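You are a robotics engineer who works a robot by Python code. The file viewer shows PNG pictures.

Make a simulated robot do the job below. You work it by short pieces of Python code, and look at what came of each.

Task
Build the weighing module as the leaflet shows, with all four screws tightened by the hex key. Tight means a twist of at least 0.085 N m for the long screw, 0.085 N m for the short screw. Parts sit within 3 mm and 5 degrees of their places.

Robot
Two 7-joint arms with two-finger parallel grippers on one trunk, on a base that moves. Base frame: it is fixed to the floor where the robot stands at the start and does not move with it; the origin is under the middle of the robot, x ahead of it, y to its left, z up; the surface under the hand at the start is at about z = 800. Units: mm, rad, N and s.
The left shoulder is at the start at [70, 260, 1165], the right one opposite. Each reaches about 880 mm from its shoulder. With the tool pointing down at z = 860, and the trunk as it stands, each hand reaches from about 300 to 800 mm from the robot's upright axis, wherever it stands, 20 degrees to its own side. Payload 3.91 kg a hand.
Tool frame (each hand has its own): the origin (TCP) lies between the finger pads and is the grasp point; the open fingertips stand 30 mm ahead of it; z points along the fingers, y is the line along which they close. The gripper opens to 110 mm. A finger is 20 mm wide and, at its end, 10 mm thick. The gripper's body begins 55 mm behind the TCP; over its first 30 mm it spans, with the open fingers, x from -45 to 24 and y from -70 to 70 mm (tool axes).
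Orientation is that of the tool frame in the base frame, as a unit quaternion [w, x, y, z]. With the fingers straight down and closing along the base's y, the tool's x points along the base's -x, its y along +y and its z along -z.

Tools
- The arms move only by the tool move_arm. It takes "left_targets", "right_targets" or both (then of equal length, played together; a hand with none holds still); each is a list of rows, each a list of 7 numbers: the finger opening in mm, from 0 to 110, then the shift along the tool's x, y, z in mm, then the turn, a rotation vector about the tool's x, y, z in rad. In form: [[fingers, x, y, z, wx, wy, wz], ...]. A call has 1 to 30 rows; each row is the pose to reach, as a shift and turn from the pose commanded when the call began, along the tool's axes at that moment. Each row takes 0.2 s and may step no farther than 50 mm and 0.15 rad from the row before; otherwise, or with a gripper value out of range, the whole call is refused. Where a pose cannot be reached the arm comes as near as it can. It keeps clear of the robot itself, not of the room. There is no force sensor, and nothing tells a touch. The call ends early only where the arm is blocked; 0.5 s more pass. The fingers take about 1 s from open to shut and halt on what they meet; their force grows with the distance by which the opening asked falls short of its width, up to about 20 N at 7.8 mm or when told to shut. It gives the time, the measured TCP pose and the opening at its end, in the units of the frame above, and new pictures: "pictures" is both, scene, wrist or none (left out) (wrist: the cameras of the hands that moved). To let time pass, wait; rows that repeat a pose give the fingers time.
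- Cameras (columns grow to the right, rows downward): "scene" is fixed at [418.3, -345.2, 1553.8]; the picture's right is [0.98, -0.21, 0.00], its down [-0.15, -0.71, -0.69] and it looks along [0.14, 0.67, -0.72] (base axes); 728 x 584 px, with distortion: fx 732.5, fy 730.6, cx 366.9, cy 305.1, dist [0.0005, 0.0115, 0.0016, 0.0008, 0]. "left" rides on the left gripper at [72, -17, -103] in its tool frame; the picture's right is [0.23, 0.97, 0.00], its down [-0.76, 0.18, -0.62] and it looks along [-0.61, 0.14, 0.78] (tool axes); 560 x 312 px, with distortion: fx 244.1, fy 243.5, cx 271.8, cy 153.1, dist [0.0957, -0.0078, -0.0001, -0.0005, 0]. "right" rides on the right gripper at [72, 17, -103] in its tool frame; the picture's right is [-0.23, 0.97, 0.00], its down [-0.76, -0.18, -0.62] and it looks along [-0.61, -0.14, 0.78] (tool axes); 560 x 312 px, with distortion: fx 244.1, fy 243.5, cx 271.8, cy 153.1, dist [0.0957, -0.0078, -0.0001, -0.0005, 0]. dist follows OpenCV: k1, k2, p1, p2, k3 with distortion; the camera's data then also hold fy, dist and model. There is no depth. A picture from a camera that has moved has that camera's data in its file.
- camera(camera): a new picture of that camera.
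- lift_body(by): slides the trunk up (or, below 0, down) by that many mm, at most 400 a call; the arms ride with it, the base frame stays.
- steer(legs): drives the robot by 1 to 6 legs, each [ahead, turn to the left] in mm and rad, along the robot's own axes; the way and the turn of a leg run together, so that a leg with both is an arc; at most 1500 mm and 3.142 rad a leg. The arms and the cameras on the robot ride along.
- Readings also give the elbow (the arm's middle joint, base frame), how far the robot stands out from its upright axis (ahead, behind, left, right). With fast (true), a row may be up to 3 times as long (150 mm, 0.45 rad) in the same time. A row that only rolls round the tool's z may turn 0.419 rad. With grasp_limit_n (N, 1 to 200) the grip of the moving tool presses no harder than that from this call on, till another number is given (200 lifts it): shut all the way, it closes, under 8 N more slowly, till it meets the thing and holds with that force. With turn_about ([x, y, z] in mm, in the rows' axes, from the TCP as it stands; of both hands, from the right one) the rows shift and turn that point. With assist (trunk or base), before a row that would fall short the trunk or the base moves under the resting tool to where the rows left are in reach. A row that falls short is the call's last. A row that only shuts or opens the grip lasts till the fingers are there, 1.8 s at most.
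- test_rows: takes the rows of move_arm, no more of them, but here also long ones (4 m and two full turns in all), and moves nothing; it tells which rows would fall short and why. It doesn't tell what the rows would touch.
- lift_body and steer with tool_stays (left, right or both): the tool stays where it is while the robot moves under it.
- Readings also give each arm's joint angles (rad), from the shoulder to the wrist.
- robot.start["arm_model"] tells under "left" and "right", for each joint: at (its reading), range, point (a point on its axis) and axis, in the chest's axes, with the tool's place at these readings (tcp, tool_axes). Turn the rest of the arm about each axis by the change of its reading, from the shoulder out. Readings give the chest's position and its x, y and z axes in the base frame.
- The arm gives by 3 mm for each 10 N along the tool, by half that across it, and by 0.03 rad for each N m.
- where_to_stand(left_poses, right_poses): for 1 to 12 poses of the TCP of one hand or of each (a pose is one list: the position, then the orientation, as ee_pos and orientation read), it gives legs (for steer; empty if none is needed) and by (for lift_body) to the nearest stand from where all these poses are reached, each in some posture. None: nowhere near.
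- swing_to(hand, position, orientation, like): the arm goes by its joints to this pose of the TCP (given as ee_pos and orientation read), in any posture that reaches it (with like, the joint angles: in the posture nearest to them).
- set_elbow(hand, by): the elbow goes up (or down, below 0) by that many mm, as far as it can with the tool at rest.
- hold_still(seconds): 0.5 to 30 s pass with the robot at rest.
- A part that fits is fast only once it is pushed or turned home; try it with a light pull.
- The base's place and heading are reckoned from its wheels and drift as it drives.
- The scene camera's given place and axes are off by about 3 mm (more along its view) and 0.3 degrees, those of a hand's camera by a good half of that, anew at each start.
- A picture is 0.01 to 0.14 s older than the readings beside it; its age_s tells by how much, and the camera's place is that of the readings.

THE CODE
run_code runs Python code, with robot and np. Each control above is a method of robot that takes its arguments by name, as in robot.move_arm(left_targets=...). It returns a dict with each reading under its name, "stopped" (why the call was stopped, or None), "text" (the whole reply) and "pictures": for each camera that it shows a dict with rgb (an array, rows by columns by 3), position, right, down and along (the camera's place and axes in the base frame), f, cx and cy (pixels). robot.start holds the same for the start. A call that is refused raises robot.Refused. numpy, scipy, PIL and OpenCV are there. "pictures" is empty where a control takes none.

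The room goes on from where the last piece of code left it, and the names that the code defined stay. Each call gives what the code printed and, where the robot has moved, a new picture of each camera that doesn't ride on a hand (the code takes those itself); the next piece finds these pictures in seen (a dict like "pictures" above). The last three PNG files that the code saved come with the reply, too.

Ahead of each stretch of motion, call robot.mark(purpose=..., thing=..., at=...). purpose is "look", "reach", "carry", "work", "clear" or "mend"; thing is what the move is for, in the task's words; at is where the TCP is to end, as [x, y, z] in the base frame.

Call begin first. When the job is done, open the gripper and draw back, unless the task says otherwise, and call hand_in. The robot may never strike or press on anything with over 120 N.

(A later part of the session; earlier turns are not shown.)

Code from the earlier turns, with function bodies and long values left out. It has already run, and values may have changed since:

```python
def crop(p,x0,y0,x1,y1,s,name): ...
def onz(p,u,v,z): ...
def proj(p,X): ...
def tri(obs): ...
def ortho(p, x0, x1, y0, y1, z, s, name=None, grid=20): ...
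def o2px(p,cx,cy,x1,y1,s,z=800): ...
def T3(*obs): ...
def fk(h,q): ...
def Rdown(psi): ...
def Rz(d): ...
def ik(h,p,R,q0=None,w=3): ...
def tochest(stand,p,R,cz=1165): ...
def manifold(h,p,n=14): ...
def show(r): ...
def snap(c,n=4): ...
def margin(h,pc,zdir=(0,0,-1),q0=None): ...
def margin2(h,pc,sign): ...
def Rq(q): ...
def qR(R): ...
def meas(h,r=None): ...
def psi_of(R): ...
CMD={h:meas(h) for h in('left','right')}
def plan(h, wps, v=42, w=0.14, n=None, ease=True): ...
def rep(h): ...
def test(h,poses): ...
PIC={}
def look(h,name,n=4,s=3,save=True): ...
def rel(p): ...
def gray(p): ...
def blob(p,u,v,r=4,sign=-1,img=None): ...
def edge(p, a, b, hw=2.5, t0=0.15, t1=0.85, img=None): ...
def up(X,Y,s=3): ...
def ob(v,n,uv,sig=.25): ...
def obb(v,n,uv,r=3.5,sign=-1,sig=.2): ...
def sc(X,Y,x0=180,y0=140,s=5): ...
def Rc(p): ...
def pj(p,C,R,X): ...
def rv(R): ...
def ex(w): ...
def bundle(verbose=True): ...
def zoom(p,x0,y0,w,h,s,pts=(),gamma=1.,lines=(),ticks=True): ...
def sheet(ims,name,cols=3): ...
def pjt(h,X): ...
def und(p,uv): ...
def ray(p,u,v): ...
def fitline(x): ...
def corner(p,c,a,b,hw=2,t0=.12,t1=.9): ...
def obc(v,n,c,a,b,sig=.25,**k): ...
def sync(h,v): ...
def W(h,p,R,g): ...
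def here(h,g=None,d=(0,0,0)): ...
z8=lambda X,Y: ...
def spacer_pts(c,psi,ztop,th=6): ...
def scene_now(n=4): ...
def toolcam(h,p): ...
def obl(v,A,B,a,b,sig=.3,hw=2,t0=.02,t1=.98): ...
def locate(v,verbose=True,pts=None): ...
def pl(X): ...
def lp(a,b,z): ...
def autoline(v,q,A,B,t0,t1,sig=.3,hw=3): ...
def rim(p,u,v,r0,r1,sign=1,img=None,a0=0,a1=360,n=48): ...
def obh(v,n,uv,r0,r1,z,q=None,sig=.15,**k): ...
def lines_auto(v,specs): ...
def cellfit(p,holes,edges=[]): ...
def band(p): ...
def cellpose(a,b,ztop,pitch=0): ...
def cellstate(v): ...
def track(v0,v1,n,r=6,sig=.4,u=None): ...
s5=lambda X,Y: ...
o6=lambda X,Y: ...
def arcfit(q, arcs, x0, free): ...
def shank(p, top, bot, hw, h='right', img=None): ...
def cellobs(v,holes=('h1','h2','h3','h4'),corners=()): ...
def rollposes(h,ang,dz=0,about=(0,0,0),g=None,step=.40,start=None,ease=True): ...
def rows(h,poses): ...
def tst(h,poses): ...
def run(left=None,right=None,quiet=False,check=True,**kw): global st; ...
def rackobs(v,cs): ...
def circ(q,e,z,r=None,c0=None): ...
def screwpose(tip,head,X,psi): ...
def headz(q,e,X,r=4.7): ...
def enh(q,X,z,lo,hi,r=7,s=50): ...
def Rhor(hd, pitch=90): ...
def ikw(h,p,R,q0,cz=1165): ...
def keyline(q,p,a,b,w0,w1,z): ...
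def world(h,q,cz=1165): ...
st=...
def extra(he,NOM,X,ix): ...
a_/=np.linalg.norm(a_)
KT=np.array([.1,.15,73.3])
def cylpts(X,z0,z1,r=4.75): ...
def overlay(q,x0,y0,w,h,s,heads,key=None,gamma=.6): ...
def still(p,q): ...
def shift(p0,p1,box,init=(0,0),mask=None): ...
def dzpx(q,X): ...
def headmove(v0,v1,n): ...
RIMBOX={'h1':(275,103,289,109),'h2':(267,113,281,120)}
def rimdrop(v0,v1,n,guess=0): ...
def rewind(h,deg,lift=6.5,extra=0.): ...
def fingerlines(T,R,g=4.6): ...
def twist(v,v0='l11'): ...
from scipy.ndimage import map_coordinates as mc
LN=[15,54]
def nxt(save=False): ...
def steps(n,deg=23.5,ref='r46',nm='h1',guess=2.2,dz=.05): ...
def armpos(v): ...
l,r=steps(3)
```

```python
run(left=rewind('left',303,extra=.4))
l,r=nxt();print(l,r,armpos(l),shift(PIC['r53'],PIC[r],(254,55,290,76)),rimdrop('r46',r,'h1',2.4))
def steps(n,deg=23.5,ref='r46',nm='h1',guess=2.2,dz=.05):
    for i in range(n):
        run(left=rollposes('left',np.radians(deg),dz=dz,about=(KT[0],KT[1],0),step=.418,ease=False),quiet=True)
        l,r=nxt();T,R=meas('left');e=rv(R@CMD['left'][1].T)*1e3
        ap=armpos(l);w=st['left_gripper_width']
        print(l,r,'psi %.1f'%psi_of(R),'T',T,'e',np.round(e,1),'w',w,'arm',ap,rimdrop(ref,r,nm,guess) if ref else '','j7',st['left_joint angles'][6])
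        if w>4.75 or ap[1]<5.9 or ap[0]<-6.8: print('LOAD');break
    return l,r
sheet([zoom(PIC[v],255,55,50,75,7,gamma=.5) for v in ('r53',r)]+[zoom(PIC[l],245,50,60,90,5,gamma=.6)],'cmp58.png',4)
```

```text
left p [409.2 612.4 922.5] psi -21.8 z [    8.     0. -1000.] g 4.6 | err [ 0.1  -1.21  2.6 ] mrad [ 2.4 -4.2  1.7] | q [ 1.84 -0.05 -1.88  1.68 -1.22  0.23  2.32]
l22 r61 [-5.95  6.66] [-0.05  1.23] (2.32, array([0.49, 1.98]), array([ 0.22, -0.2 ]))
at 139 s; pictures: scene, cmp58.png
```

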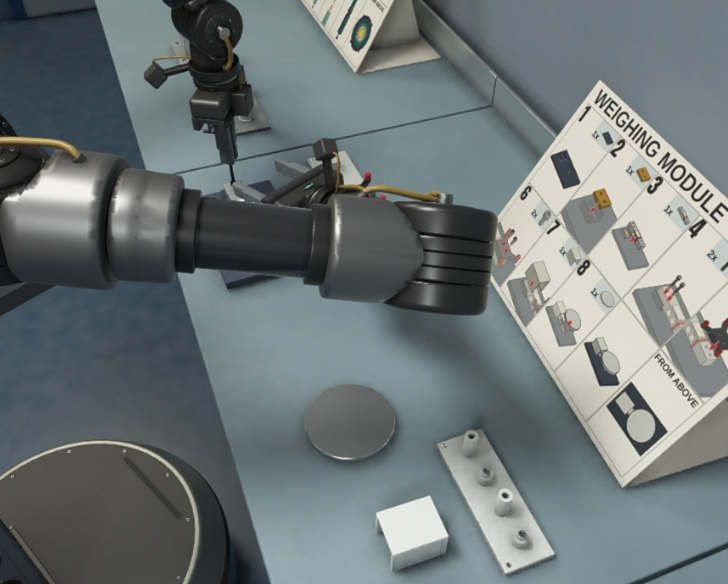

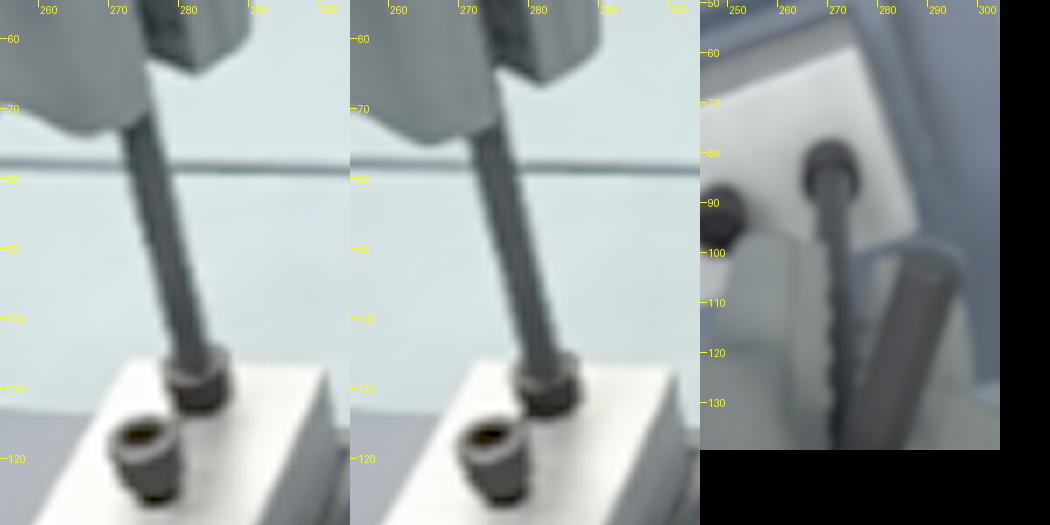

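```python
l,r=steps(12,guess=2.6)
sheet([zoom(PIC[v],255,55,50,75,7,gamma=.5) for v in ('r61',r)]+[zoom(PIC[l],245,50,60,90,5,gamma=.6)],'cmp59.png',4)
```

```text
l23 r62 psi -45.0 T [409.4 612.8 922.4] e [-4.   0.   6.2] w 4.6 arm [-6.48  6.61] (2.69, array([0.59, 2.28]), array([-0.04, -0.44])) j7 1.932
l24 r63 psi -68.4 T [409.2 612.7 922.3] e [-5.3 -3.1  8.5] w 4.6 arm [-6.16  6.57] (2.58, array([0.56, 2.19]), array([-0.03, -0.47])) j7 1.55
l25 r64 psi -91.9 T [409.4 612.8 922.3] e [-5.2 -2.9  7.7] w 4.6 arm [-6.01  6.53] (2.79, array([0.61, 2.36]), array([ 0.42, -0.4 ])) j7 1.15
l26 r65 psi -115.7 T [409.6 612.3 922.2] e [-2.  -0.9  2.6] w 4.6 arm [-5.84  7.07] (2.99, array([0.62, 2.54]), array([ 0.3 , -0.32])) j7 0.766
l27 r66 psi -139.3 T [410.3 613.1 923.1] e [-1.8  2.6  2.4] w 4.6 arm [-6.08  7.96] (2.76, array([0.62, 2.34]), array([ 0.38, -0.41])) j7 0.375
l28 r67 psi -162.9 T [410.2 613.  923.1] e [0.3 1.7 0.4] w 4.6 arm [-5.62  6.77] (3.11, array([0.67, 2.64]), array([ 0.24, -0.34])) j7 -0.005
l29 r68 psi 173.8 T [410.2 613.  923. ] e [1.8 0.  3.4] w 4.6 arm [-5.48  6.83] (3.15, array([0.71, 2.67]), array([ 0.46, -0.45])) j7 -0.41
l30 r69 psi 150.5 T [410.  613.4 922.9] e [-4.5 -4.6  5.9] w 4.6 arm [-5.45  6.63] (3.25, array([0.71, 2.76]), array([ 0.48, -0.25])) j7 -0.813
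l31 r70 psi 126.9 T [410.1 613.3 922.9] e [-4.3 -4.   4.5] w 4.6 arm [-5.53  7.2 ] (3.37, array([0.62, 2.89]), array([ 0.65, -0.08])) j7 -1.227
l32 r71 psi 103.6 T [410.2 613.  922.8] e [-1.8 -0.7  9.3] w 4.6 arm [-5.8   7.33] (3.25, array([0.65, 2.77]), array([ 0.75, -0.3 ])) j7 -1.632
l33 r72 psi 80.2 T [410.1 613.1 922.7] e [-0.8  4.3  9.9] w 4.4 arm [-7.98  4.33] (3.51, array([0.65, 3.01]), array([ 0.68, -0.13])) j7 -2.049
LOAD
at 146 s; pictures: scene, cmp59.png
```

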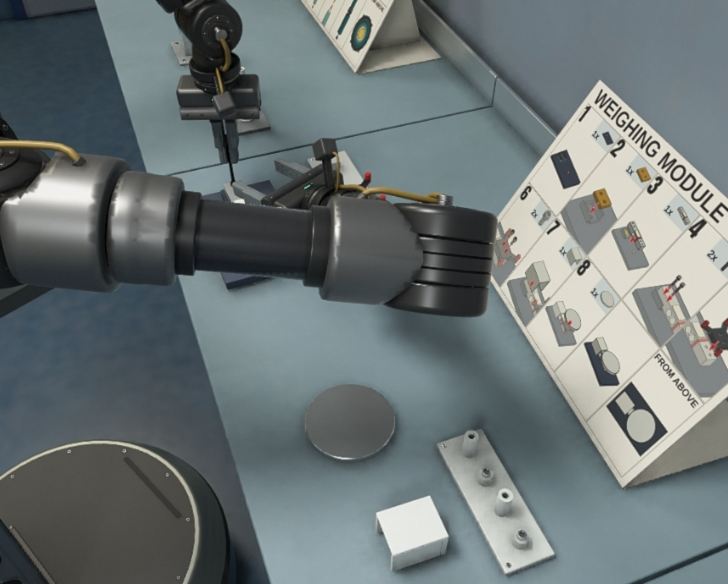

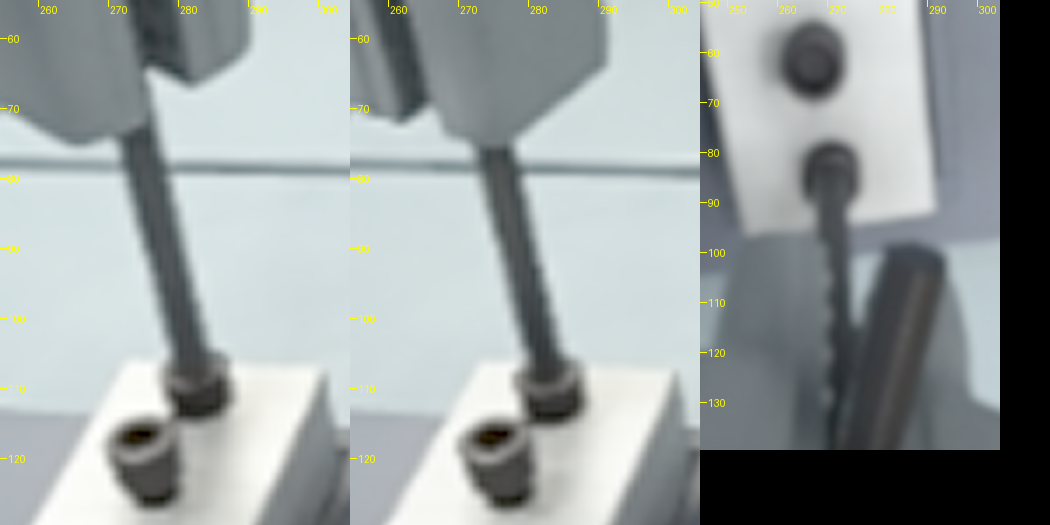

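```python
def armtip(v,rows_=(102,108)):
    # left and right edge of the key's short arm near its end
    g=gray(PIC[v]);s=np.arange(255,305,.25);pr=np.mean([mc(g,[np.full_like(s,y),s],order=3) for y in np.arange(rows_[0],rows_[1])],0);return s,pr
run(left=rollposes('left',np.radians(7),dz=0,about=(KT[0],KT[1],0),ease=False))
l,r=nxt();print(l,r,armpos(l),rimdrop('r46',r,'h1',3.3))
sheet([zoom(PIC[v],250,70,56,100,7,gamma=.6) for v in ('l32','l33',l)],'cmp60.png',4)
```

```text
left p [409.9 613.1 922.7] psi 73.0 z [    1.    -2. -1000.] g 4.8 | err [ 0.66 -0.73  3.35] mrad [0.4 2.8 6.8] | q [ 2.06 -0.15 -2.2   1.73 -0.8   0.38 -2.17]
l34 r73 [-1.9   2.36] (3.26, array([0.72, 2.76]), array([ 0.52, -0.31]))
at 147 s; pictures: scene, cmp60.png
```

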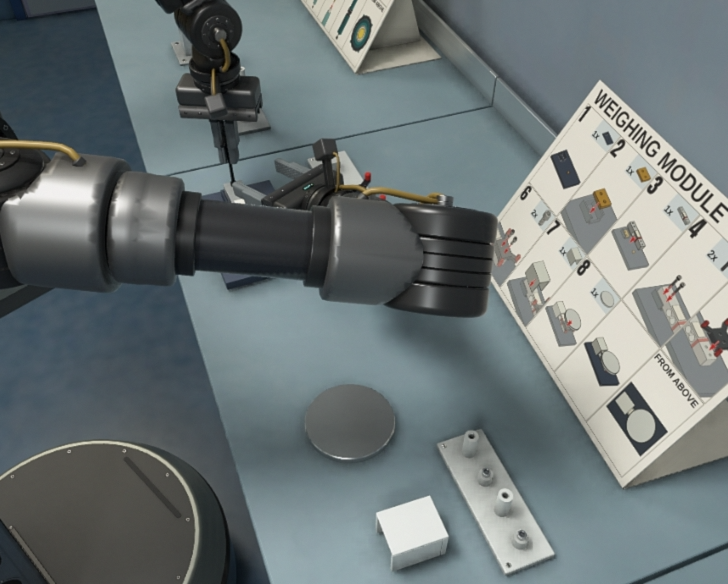

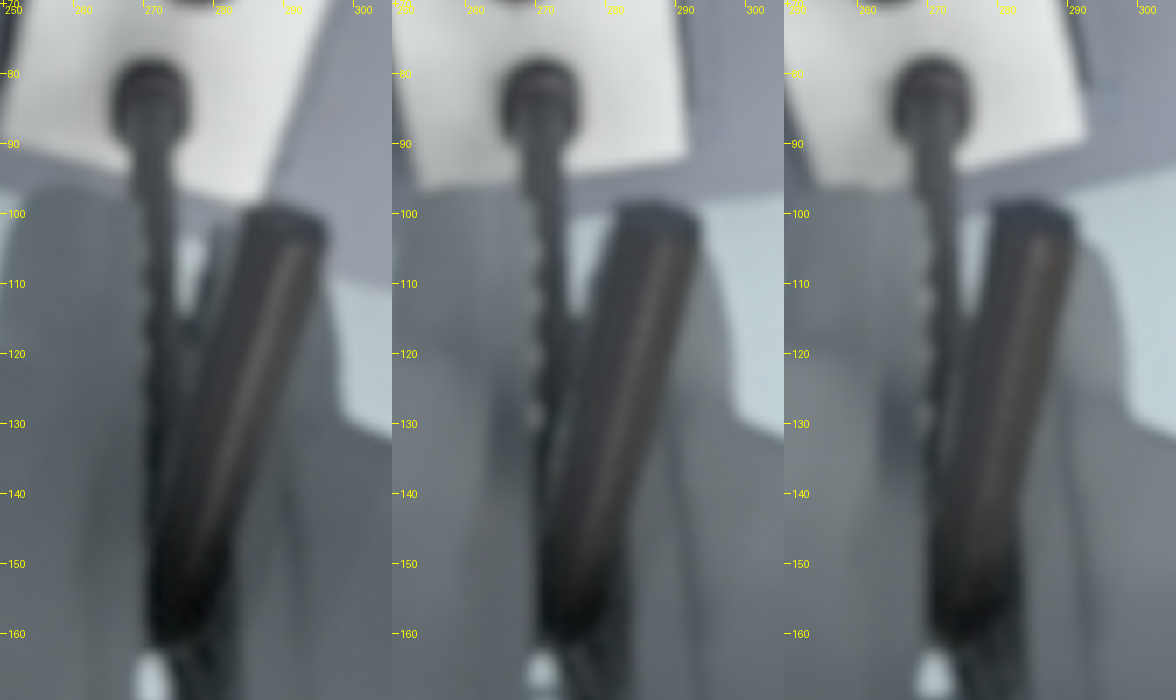

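```python
for v0,v1 in (('r46','r73'),('r70','r73'),('r72','r73')):
    print(v0,v1,{k:np.round(shift(PIC[v0],PIC[v1],b),2) for k,b in dict(band=(228,170,272,192),label=(250,135,285,150),corner=(288,102,304,125),plcorner=(238,108,258,124),nb=(365,35,385,55),tray=(455,98,480,112),seam=(245,72,262,86)).items()})
```

```text
r46 r73 {'band': array([ 0.41, -0.55]), 'label': array([ 0.31, -0.3 ]), 'corner': array([ 0.59, -0.37]), 'plcorner': array([ 0.42, -0.26]), 'nb': array([ 0.41, -0.09]), 'tray': array([ 0.29, -0.26]), 'seam': array([ 0.33, -0.19])}
r70 r73 {'band': array([-0.33, -0.38]), 'label': array([-0.04, -0.56]), 'corner': array([-0.09, -0.29]), 'plcorner': array([-0.09, -0.19]), 'nb': array([-0.12, -0.15]), 'tray': array([-0.24, -0.32]), 'seam': array([ 0.09, -0.11])}
r72 r73 {'band': array([-0.21, -0.2 ]), 'label': array([-0.26, -0.15]), 'corner': array([-0.15, -0.25]), 'plcorner': array([-0.11, -0.17]), 'nb': array([ 0.  , -0.31]), 'tray': array([ 0.  , -0.43]), 'seam': array([-0.06, -0.16])}
at 147 s; pictures: none, as the robot has not moved
```

```python
run(left=rollposes('left',np.radians(5),dz=0,about=(KT[0],KT[1],0),ease=False))
l,r=nxt();print(l,r,rimdrop('r46',r,'h1',3.3))
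print({k:np.round(shift(PIC['r73'],PIC[r],b),2) for k,b in dict(band=(228,170,272,192),corner=(288,102,304,125),plcorner=(238,108,258,124),nb=(365,35,385,55),tray=(455,98,480,112)).items()})
sheet([zoom(PIC[v],250,70,56,100,7,gamma=.6) for v in ('l32','l34',l)],'cmp61.png',4)
```

```text
left p [409.9 613.1 922.6] psi 68.5 z [   -1.    -3. -1000.] g 4.8 | err [ 0.65 -0.72  3.25] mrad [-0.8  4.6 15.3] | q [ 2.05 -0.14 -2.19  1.72 -0.82  0.38 -2.25]
l35 r74 (3.39, array([0.68, 2.89]), array([ 0.52, -0.21]))
{'band': array([-0.11,  0.11]), 'corner': array([-0.  ,  0.13]), 'plcorner': array([0.  , 0.12]), 'nb': array([-0.03,  0.07]), 'tray': array([0.03, 0.23])}
at 148 s; pictures: scene, cmp61.png
```

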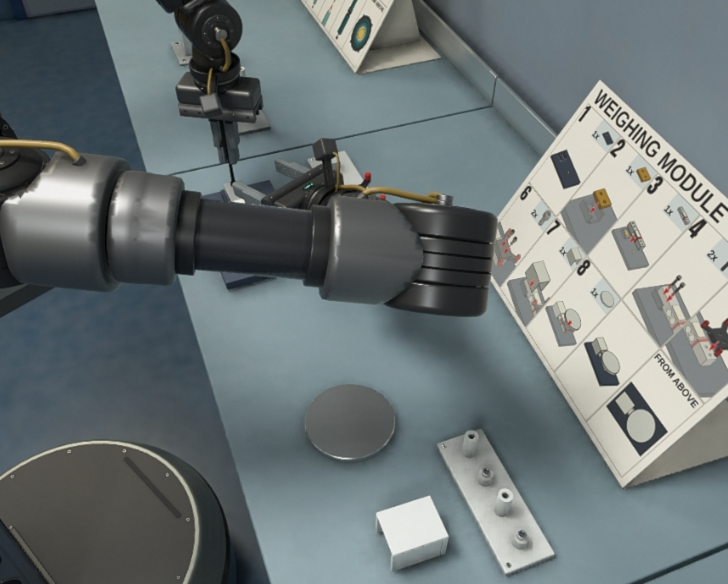

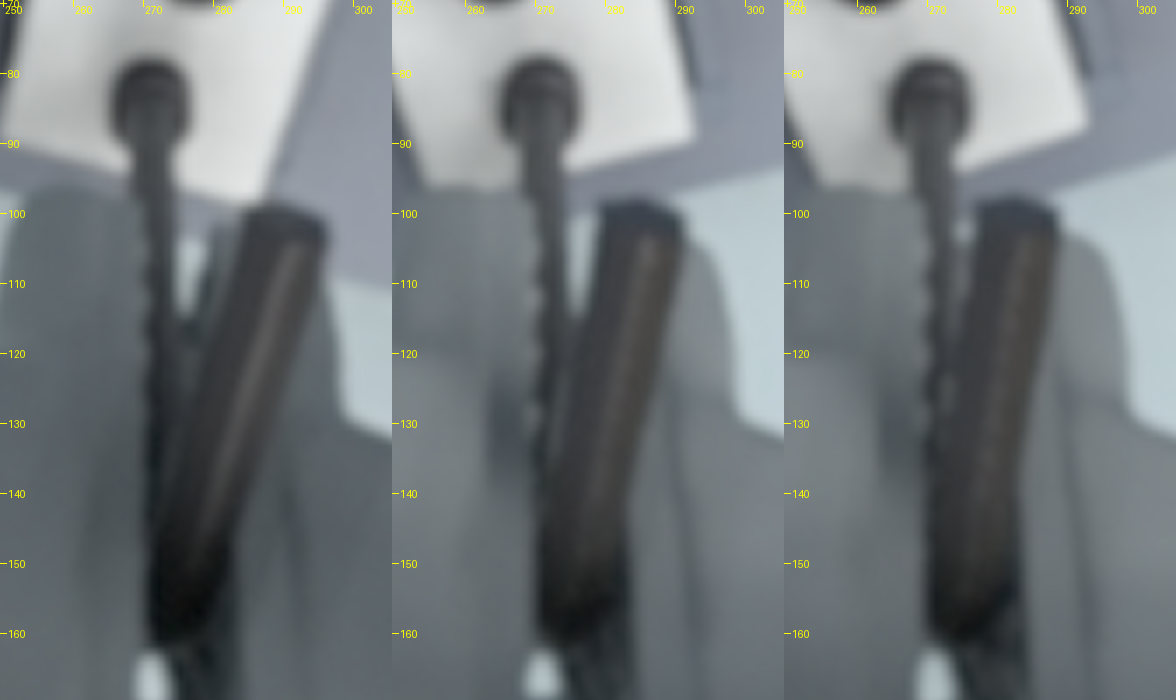

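```python
print(CMD['left'][0],psi_of(CMD['left'][1]),a_)
def rollto(h,start,deg,p_end,frac=1.):
    ps=rollposes(h,np.radians(deg),start=start);n=len(ps);out=[]
    for i,(p,R,g) in enumerate(ps):
        t=min(1,(i+1)/(n*frac));t=t*t*(3-2*t);out.append((start[0]+(np.array(p_end)-start[0])*t,R,g))
    return out
ps=rollposes('left',-np.radians(7.5),ease=False)
s0=ps[-1];up_=(s0[0]+[0,0,11.5],s0[1],s0[2])
ps+=[(s0[0]+[0,0,4],s0[1],s0[2]),up_]
tgt=np.r_[np.array([409.1,613.2])+18*a_[:2],up_[0][2]+2]
ps+=rollto('left',up_,-((2-psi_of(up_[1]))%360),tgt,.8)
e=ps[-1];ps.append((e[0]-[0,0,1.5],e[1],e[2]))
robot.mark(purpose='reach',thing='long screw',at=[float(x) for x in tgt])
run(left=ps)
l,r=nxt();print(l,r,armpos(l))
sheet([zoom(PIC[r],250,60,50,75,9,gamma=.5),zoom(PIC[l],245,55,60,75,9,gamma=.6),zoom(PIC['l6'],245,55,60,75,9,gamma=.6)],'cmp62.png',4)
```

```text
[409.25 613.82 919.35] 67.6145506687394 [ 0.19 -0.98  0.  ]
Traceback (most recent call last):
  File "code101", line 14, in <module>
    run(left=ps)
    ~~~^^^^^^^^^
  File "code57", line 13, in run
    st=robot.move_arm(**a,**kw)
Refused: row 7 steps farther than a row can; nothing moved
at 148 s; pictures: scene
```

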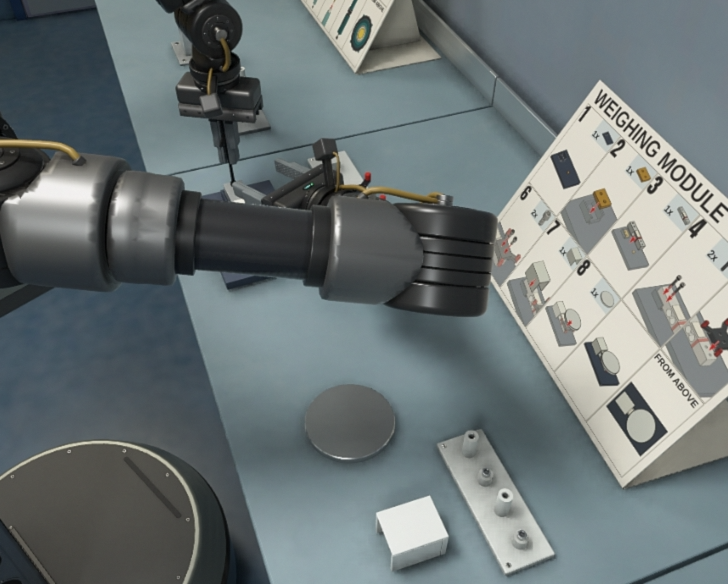

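```python
def rollto(h,start,deg,p_end):
    ps=rollposes(h,np.radians(deg),start=start);n=len(ps)
    return [(start[0]+(np.array(p_end)-start[0])*(i+1)/n,R,g) for i,(p,R,g) in enumerate(ps)]
ps=rollposes('left',-np.radians(7.5),ease=False)
s0=ps[-1];up_=(s0[0]+[0,0,11.5],s0[1],s0[2])
ps+=[(s0[0]+[0,0,4],s0[1],s0[2]),up_]
tgt=np.r_[np.array([409.1,613.2])+18*a_[:2],up_[0][2]+2]
ps+=rollto('left',up_,-((2-psi_of(up_[1]))%360),tgt)
e=ps[-1];ps.append((e[0]-[0,0,1.5],e[1],e[2]))
run(left=ps)
l,r=nxt();print(l,r,armpos(l))
sheet([zoom(PIC[r],250,60,50,75,9,gamma=.5),zoom(PIC[l],245,55,60,75,9,gamma=.6),zoom(PIC['l6'],245,55,60,75,9,gamma=.6)],'cmp62.png',4)
```

```text
left p [413.1 595.5 929.9] psi 2.2 z [    6.     2. -1000.] g 4.7 | err [ 0.62 -0.02 -1.45] mrad [ 4.1 -2.   3.1] | q [ 1.83 -0.08 -1.82  1.65 -1.28  0.23  2.75]
l36 r75 [-6.4   6.23]
at 152 s; pictures: scene, cmp62.png
```

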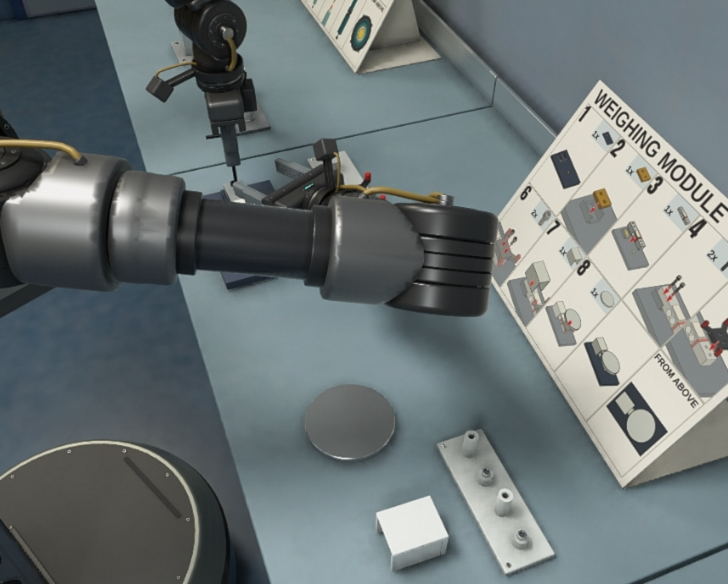

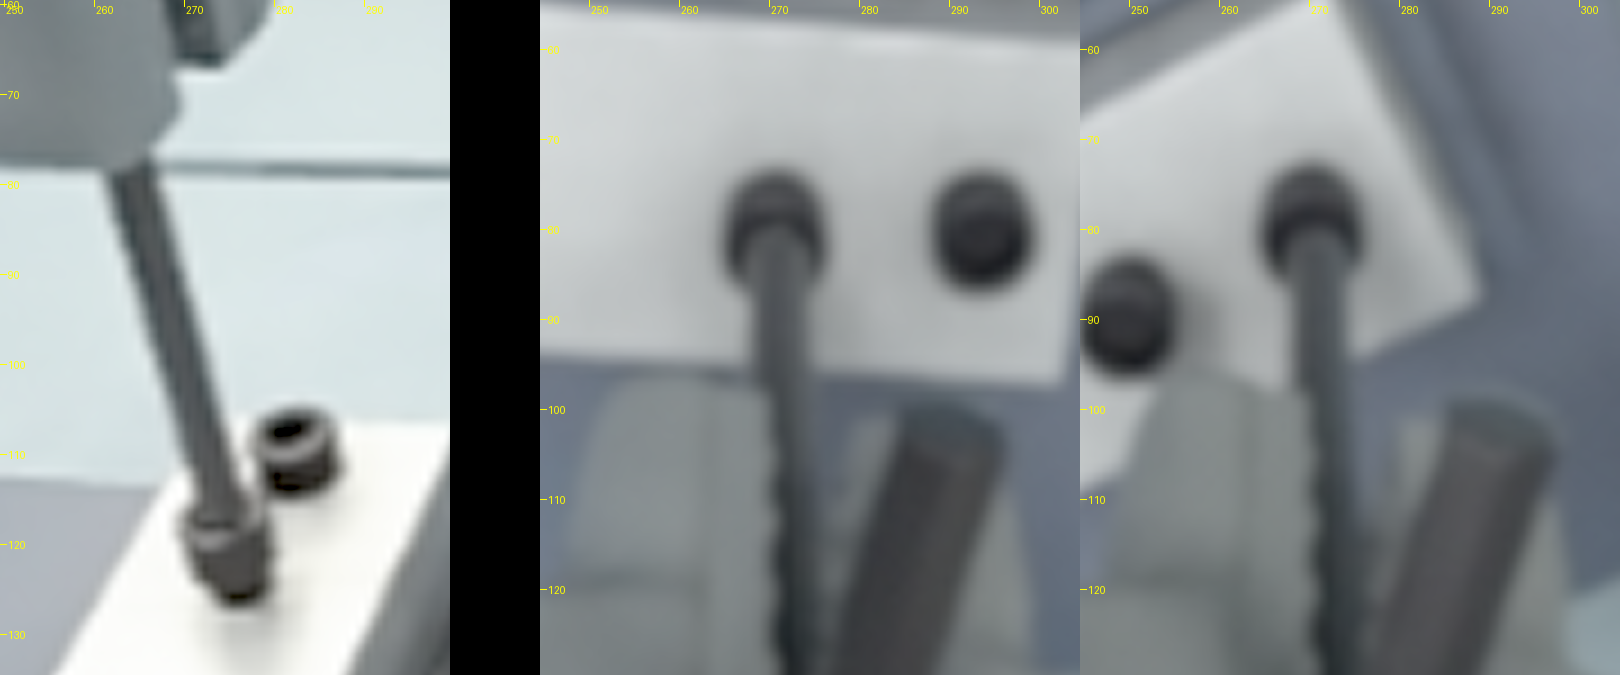

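```python
robot.mark(purpose='work',thing='long screw',at=[412.7,595.4,926.])
run(left=[here('left',d=(0,0,-3.5)),here('left',d=(0,0,-7.2))])
l,r=nxt();print(l,r,armpos(l),shift(PIC['r75'],PIC[r],(252,58,280,74),init=(.8,4)),shift(PIC['r75'],PIC[r],(288,102,304,125)))
sheet([zoom(PIC['r75'],250,60,50,75,9,gamma=.5),zoom(PIC[r],250,60,50,75,9,gamma=.5),zoom(PIC[l],245,55,60,75,9,gamma=.6)],'cmp63.png',4)
```

```text
left p [413.  595.2 926. ] psi 2.1 z [    4.    -2. -1000.] g 4.7 | err [ 0.52 -0.32  1.85] mrad [ 0.1 -0.   1.1] | q [ 1.82 -0.08 -1.82  1.64 -1.27  0.23  2.74]
l37 r76 [-6.08  6.38] [2.12 6.32] [0.67 0.14]
at 152 s; pictures: scene, cmp63.png
```

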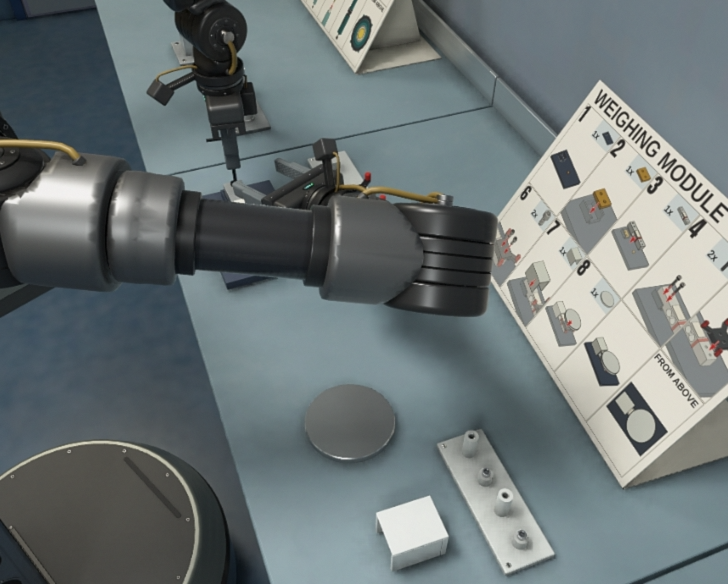

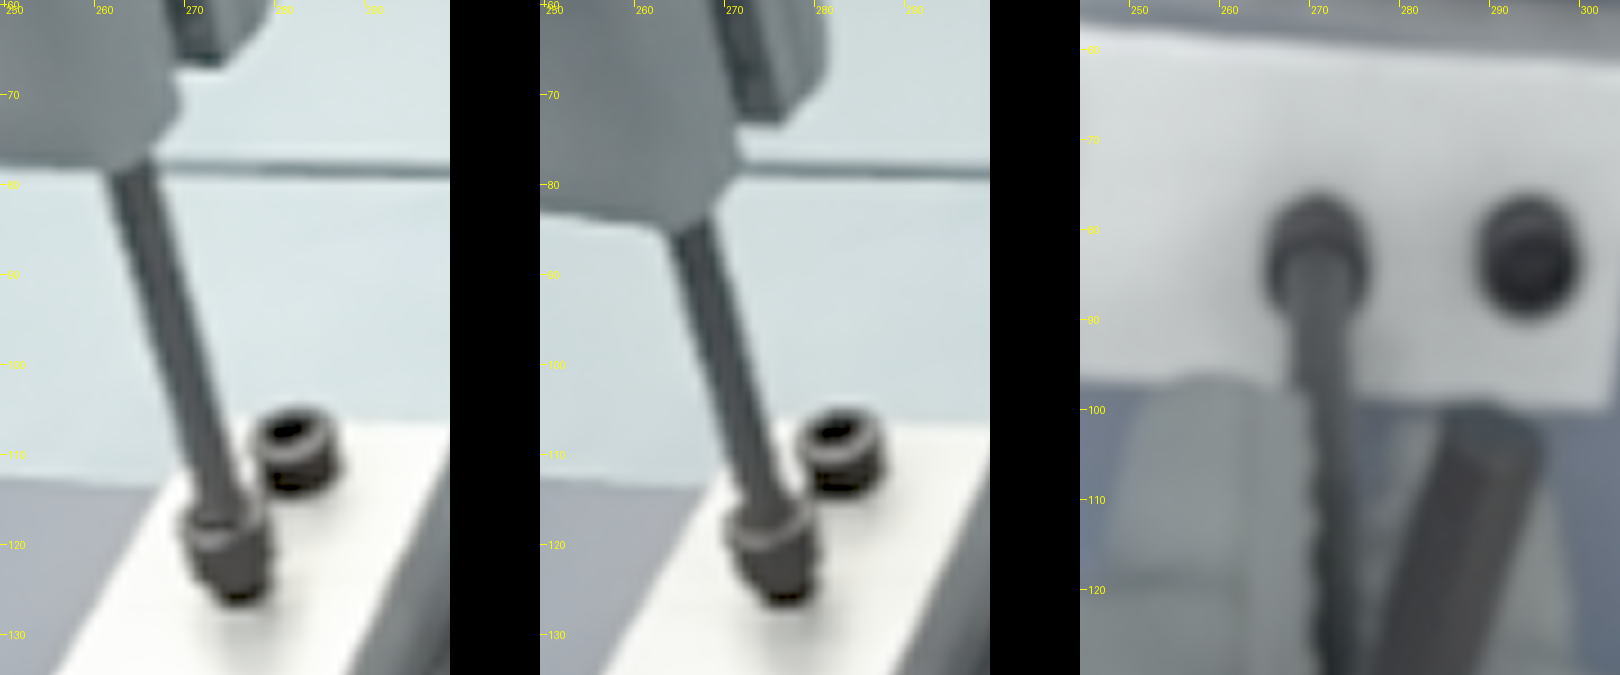

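```python
RIMBOX['h2']=(267,114,281,121)
H2T=[0]
def stroke(deg,dz):
    run(left=rollposes('left',np.radians(deg),dz=dz,about=(KT[0],KT[1],0)));H2T[0]+=deg
stroke(326,1.4)
l,r=nxt();print(l,r,armpos(l),rimdrop('r76',r,'h2',.9))
sheet([zoom(PIC['r76'],250,60,50,75,9,gamma=.5),zoom(PIC[r],250,60,50,75,9,gamma=.5),zoom(PIC[l],245,55,60,75,9,gamma=.6)],'cmp64.png',4)
```

```text
left p [412.9 595.8 925.3] psi 36.1 z [    6.    -4. -1000.] g 4.7 | err [0.35 0.2  2.55] mrad [-2.5 -1.7  1.9] | q [ 2.08 -0.19 -2.21  1.72 -0.77  0.4  -2.77]
l38 r77 [-5.94  6.6 ] (0.71, array([0.1 , 0.61]), array([-0.03, -0.  ]))
at 156 s; pictures: scene, cmp64.png
```

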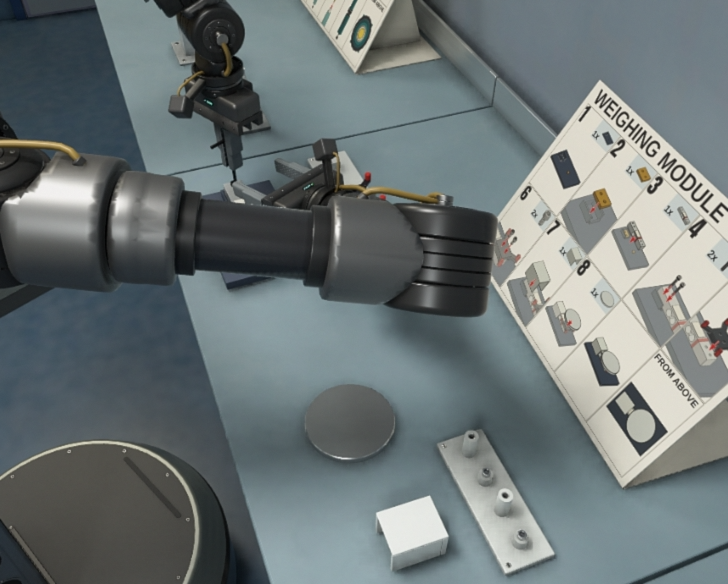

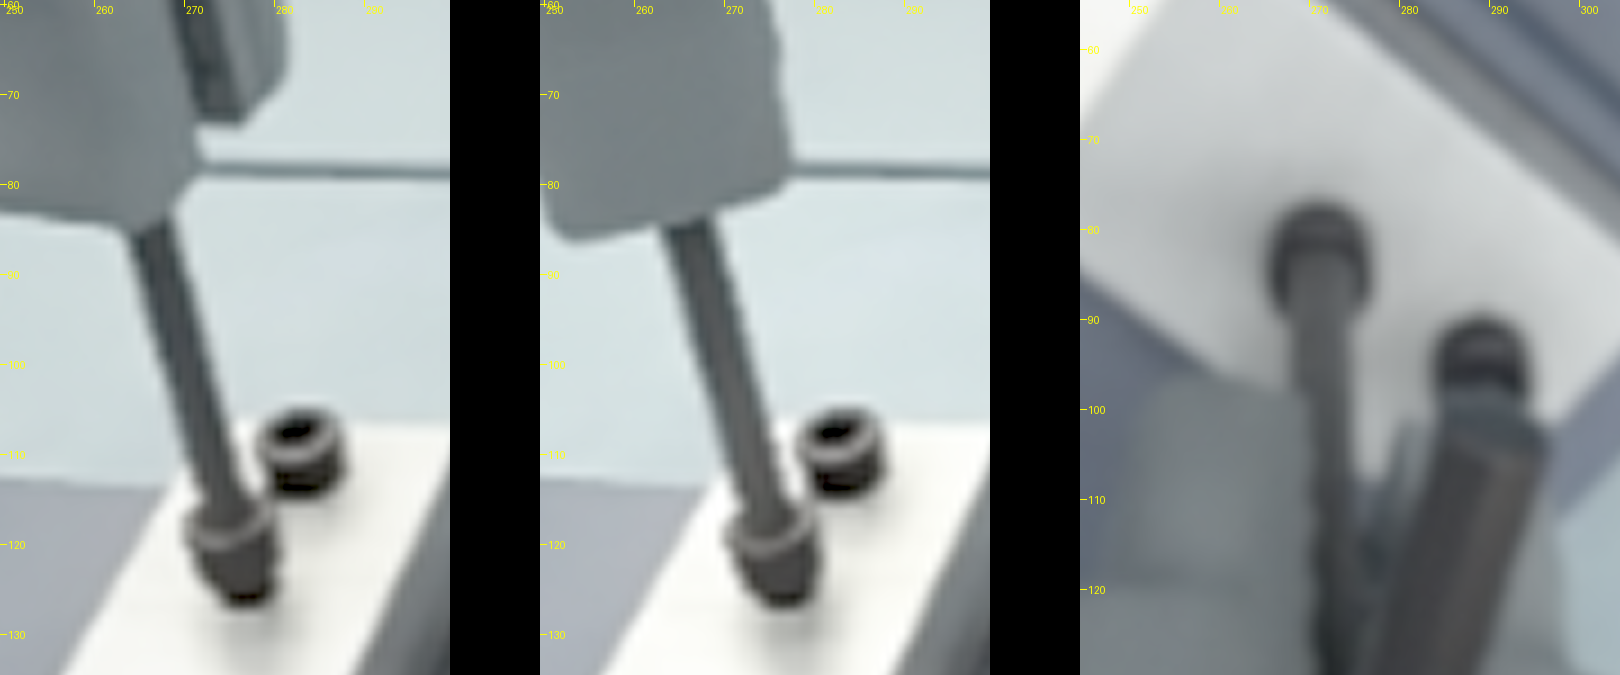

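```python
prev=0.71
for i in range(3):
    run(left=rewind('left',303,lift=7.5,extra=.2),quiet=True)
    T,R=meas('left');ez=T[2]-CMD['left'][0][2];print('seated? z',T[2],'err',round(ez,2))
    if ez>4.2: print('not seated');break
    stroke(303,.65)
    l,r=nxt();d=rimdrop('r76',r,'h2',prev+.85);print(l,r,armpos(l),d,H2T)
    if d[0]<prev+.45 or st['left_gripper_width']>4.85: print('check');break
    prev=d[0]
sheet([zoom(PIC['r76'],250,60,50,75,9,gamma=.5),zoom(PIC[r],250,60,50,75,9,gamma=.5),zoom(PIC[l],245,55,60,75,9,gamma=.6)],'cmp65.png',4)
```

```text
seated? z 925.3 err 2.75
left p [412.7 596.1 924.5] psi 36.5 z [    3.    -3. -1000.] g 4.7 | err [0.01 0.39 2.6 ] mrad [-1.2  0.9  8.2] | q [ 2.09 -0.2  -2.23  1.72 -0.75  0.4  -2.76]
l39 r78 [-5.83  6.8 ] (1.41, array([0.19, 1.22]), array([-0.36,  0.01])) [629]
seated? z 924.5 err 2.8
left p [413.4 595.2 923.1] psi 36.3 z [    9.    -8. -1000.] g 4.7 | err [ 0.58 -0.63  2.05] mrad [-5.7 -4.8  4.4] | q [ 2.09 -0.2  -2.23  1.72 -0.73  0.4  -2.75]
l40 r79 [-5.81  6.78] (2.32, array([0.38, 2.  ]), array([-0.09,  0.07])) [932]
seated? z 923.1 err 2.25
left p [413.4 593.7 922. ] psi 36.2 z [    4.    -1. -1000.] g 4.7 | err [ 0.45 -2.24  1.8 ] mrad [ 1.3 -0.4  3.8] | q [ 2.06 -0.19 -2.19  1.71 -0.8   0.39 -2.78]
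l41 r80 [-5.96  6.81] (2.95, array([0.6 , 2.51]), array([ 0.05, -0.15])) [1235]
at 178 s; pictures: scene, cmp65.png
```

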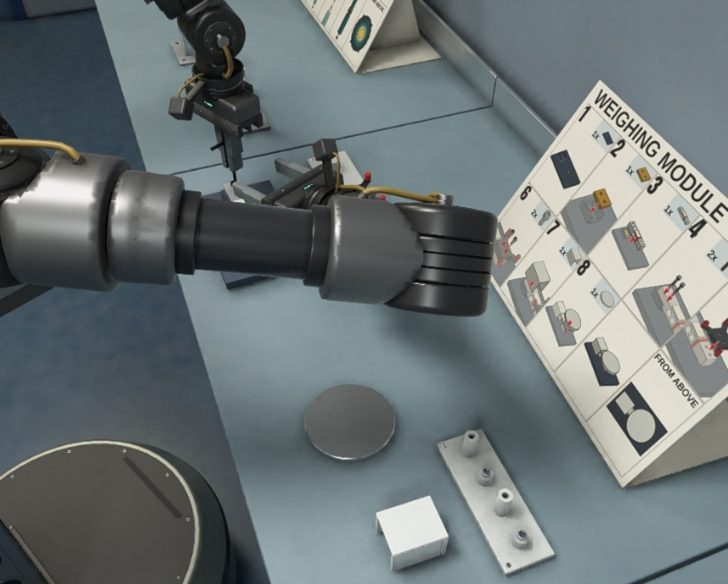

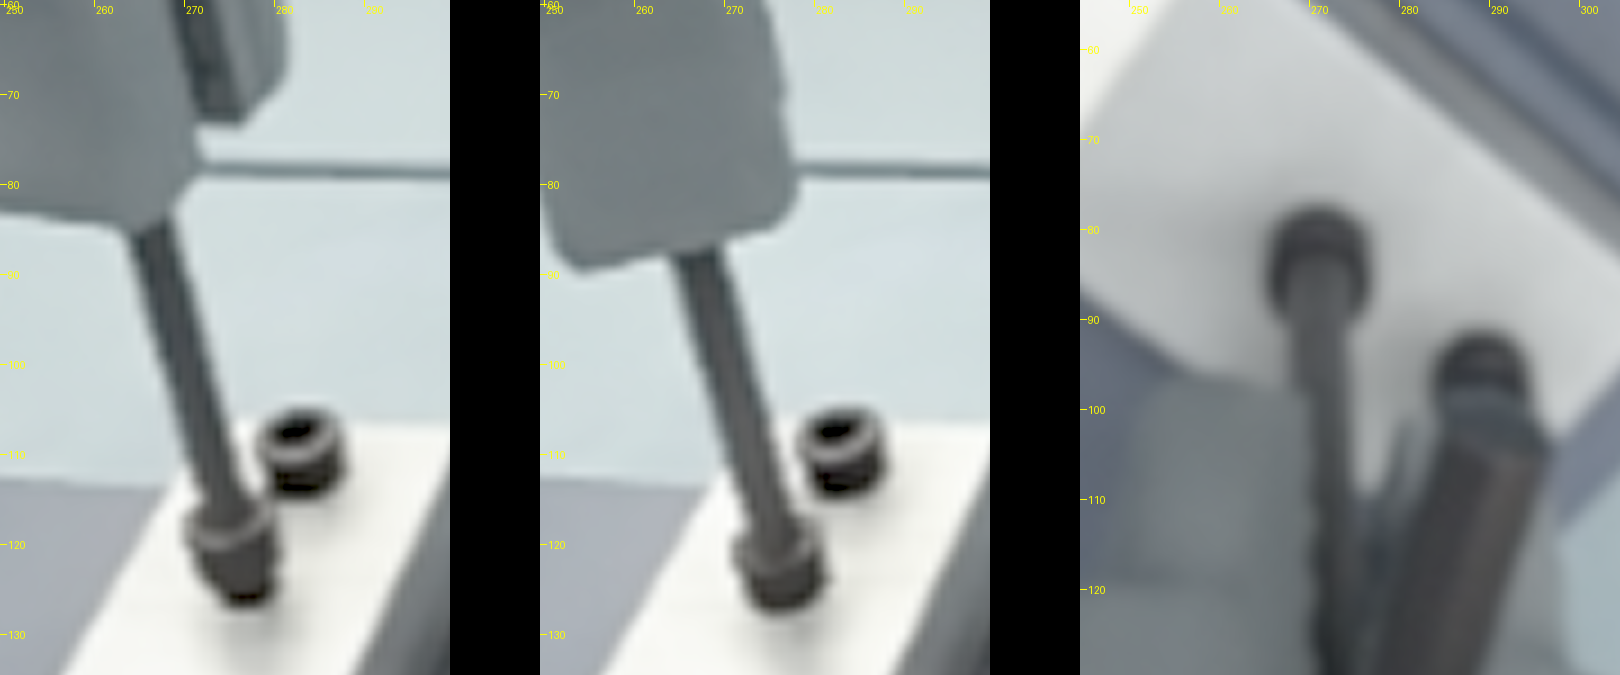

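```python
c=CMD['left']
ps=rewind('left',303,lift=7.5,extra=.2)
ps=[(p+np.array([-.3,-.3,0])*min(1,i/5),R,g) for i,(p,R,g) in enumerate(ps)]
run(left=ps,quiet=True)
T,R=meas('left');ez=T[2]-CMD['left'][0][2];print('seated? z',T[2],'err',round(ez,2))
if ez<4.2:
    stroke(120,.3);l,r=nxt();print(l,r,armpos(l),rimdrop('r76',r,'h2',3.3))
    if st['left_gripper_width']<4.85 and armpos(l)[1]>5.9:
        l,r=steps(7,ref='r76',nm='h2',guess=3.4)
sheet([zoom(PIC[r],250,60,50,75,9,gamma=.5)]+[zoom(PIC[v],250,70,56,100,7,gamma=.6) for v in ('l41',l)],'cmp66.png',4)
```

```text
seated? z 922.1 err 2.1
left p [413.4 594.  921.7] psi -140.8 z [   -1.    -3. -1000.] g 4.7 | err [ 0.96 -1.87  2.  ] mrad [-0.6  5.2  2.7] | q [ 2.03 -0.16 -2.13  1.7  -0.88  0.37  0.38]
l42 r81 [-5.91  7.97] (3.59, array([0.64, 3.08]), array([-0.37, -0.1 ]))
l43 r82 psi -164.4 T [413.2 593.6 921.6] e [2.3 2.  2.2] w 4.7 arm [-5.47  7.11] (3.63, array([0.73, 3.09]), array([-0.12, -0.12])) j7 -0.016
l44 r83 psi 172.1 T [413.4 594.1 921.6] e [-2.   4.3  1.6] w 4.7 arm [-5.41  7.13] (3.76, array([0.68, 3.22]), array([-0.13,  0.11])) j7 -0.433
l45 r84 psi 149.0 T [413.2 593.9 921.5] e [-3.5 -0.7  9.4] w 4.6 arm [-6.7   5.39] (3.45, array([0.63, 2.96]), array([ 0.11, -0.05])) j7 -0.829
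LOAD
at 186 s; pictures: scene, cmp66.png
```

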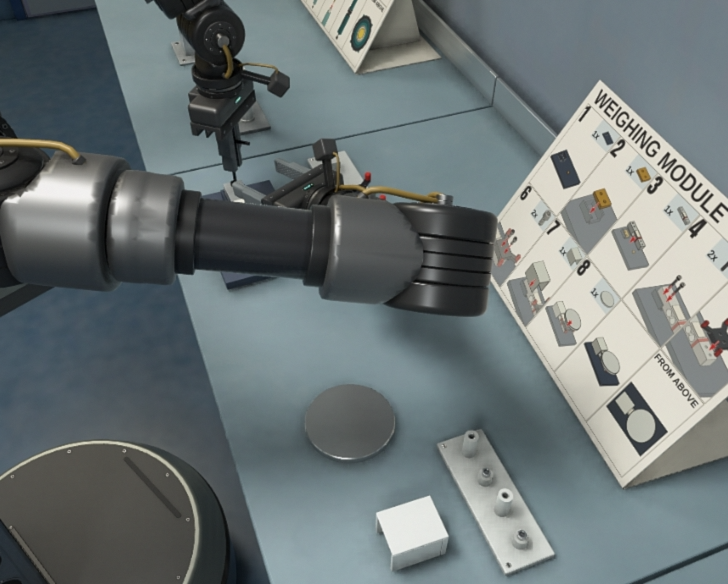

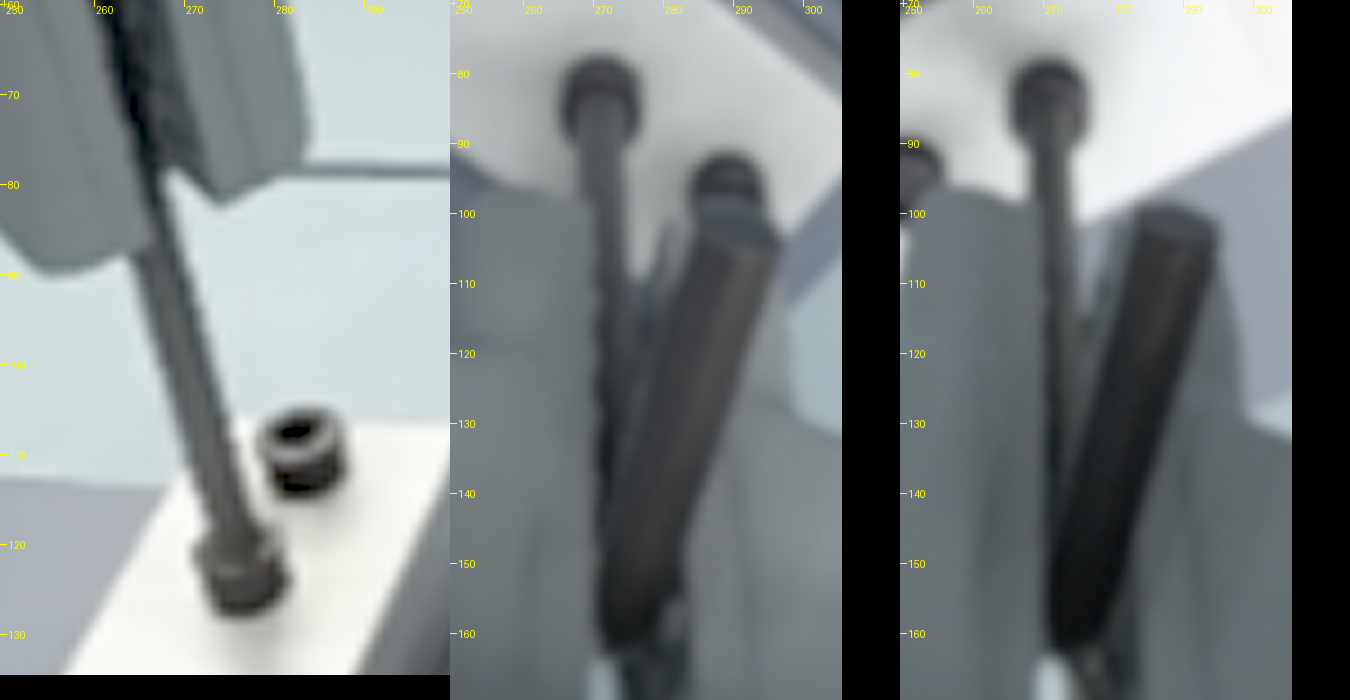

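```python
run(left=rollposes('left',np.radians(16),dz=0,about=(KT[0],KT[1],0),step=.15,ease=False))
l,r=nxt();print(l,r)
print({k:np.round(shift(PIC['r84'],PIC[r],b),2) for k,b in dict(band=(228,170,272,192),corner=(288,102,304,125),plcorner=(238,108,258,124),nb=(365,35,385,55),tray=(455,98,480,112)).items()})
sheet([zoom(PIC[v],250,70,56,100,7,gamma=.6) for v in ('l44',l,'l35')],'cmp67.png',4)
```

```text
left p [413.7 593.4 921.5] psi 133.0 z [   -1.    -6. -1000.] g 4.9 | err [ 1.05 -2.59  1.95] mrad [-4.3  4.6  8.2] | q [ 2.03 -0.17 -2.14  1.7  -0.87  0.37 -1.11]
l46 r85
{'band': array([-0.68,  0.14]), 'corner': array([-0.57,  0.11]), 'plcorner': array([-0.37,  0.09]), 'nb': array([-0.37,  0.04]), 'tray': array([-0.67,  0.04])}
at 187 s; pictures: scene, cmp67.png
```

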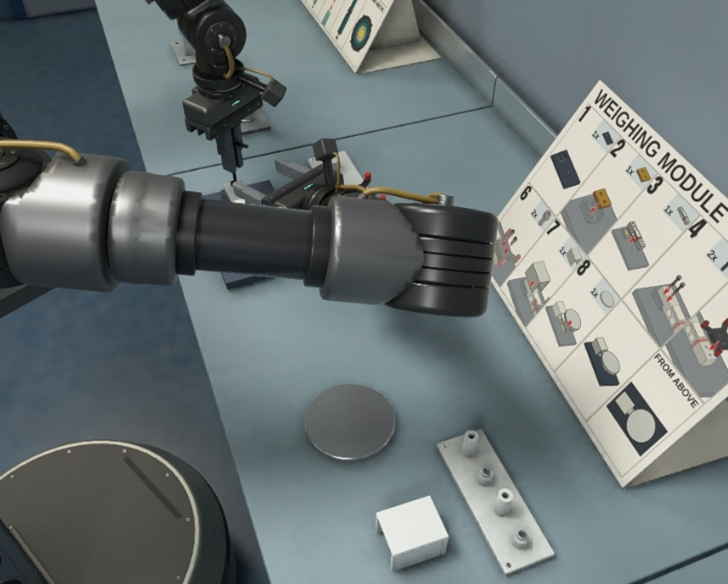

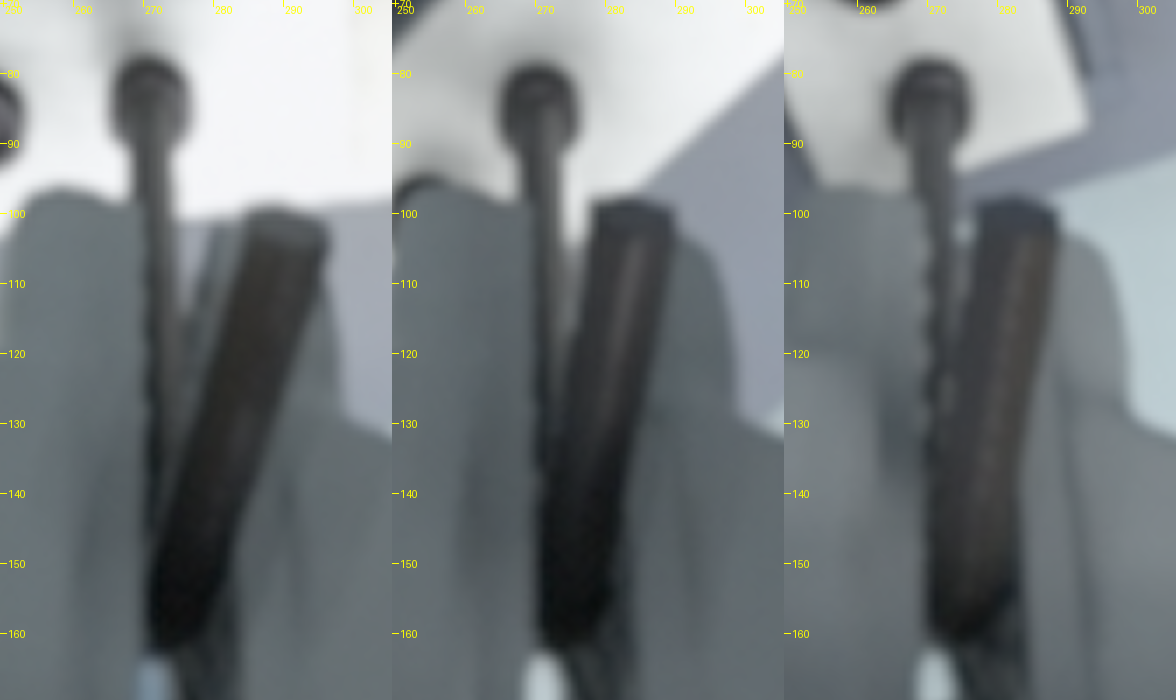

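```python
run(left=rollposes('left',np.radians(6),dz=0,about=(KT[0],KT[1],0),step=.15,ease=False))
l,r=nxt();print(l,r)
print({k:np.round(shift(PIC['r85'],PIC[r],b),2) for k,b in dict(band=(228,170,272,192),corner=(288,102,304,125),plcorner=(238,108,258,124),nb=(365,35,385,55),tray=(455,98,480,112)).items()})
sheet([zoom(PIC[v],236,70,80,130,6,gamma=.6) for v in ('l45','l46',l)],'cmp68.png',4)
```

```text
left p [412.3 594.8 921.3] psi 127.3 z [    1.    -7. -1000.] g 5.7 | err [-0.37 -1.18  1.75] mrad [-5.2  3.1 13.6] | q [ 2.04 -0.17 -2.15  1.7  -0.85  0.38 -1.21]
l47 r86
{'band': array([0.23, 0.03]), 'corner': array([0.23, 0.02]), 'plcorner': array([0.11, 0.05]), 'nb': array([0.14, 0.09]), 'tray': array([0.07, 0.09])}
at 187 s; pictures: scene, cmp68.png
```

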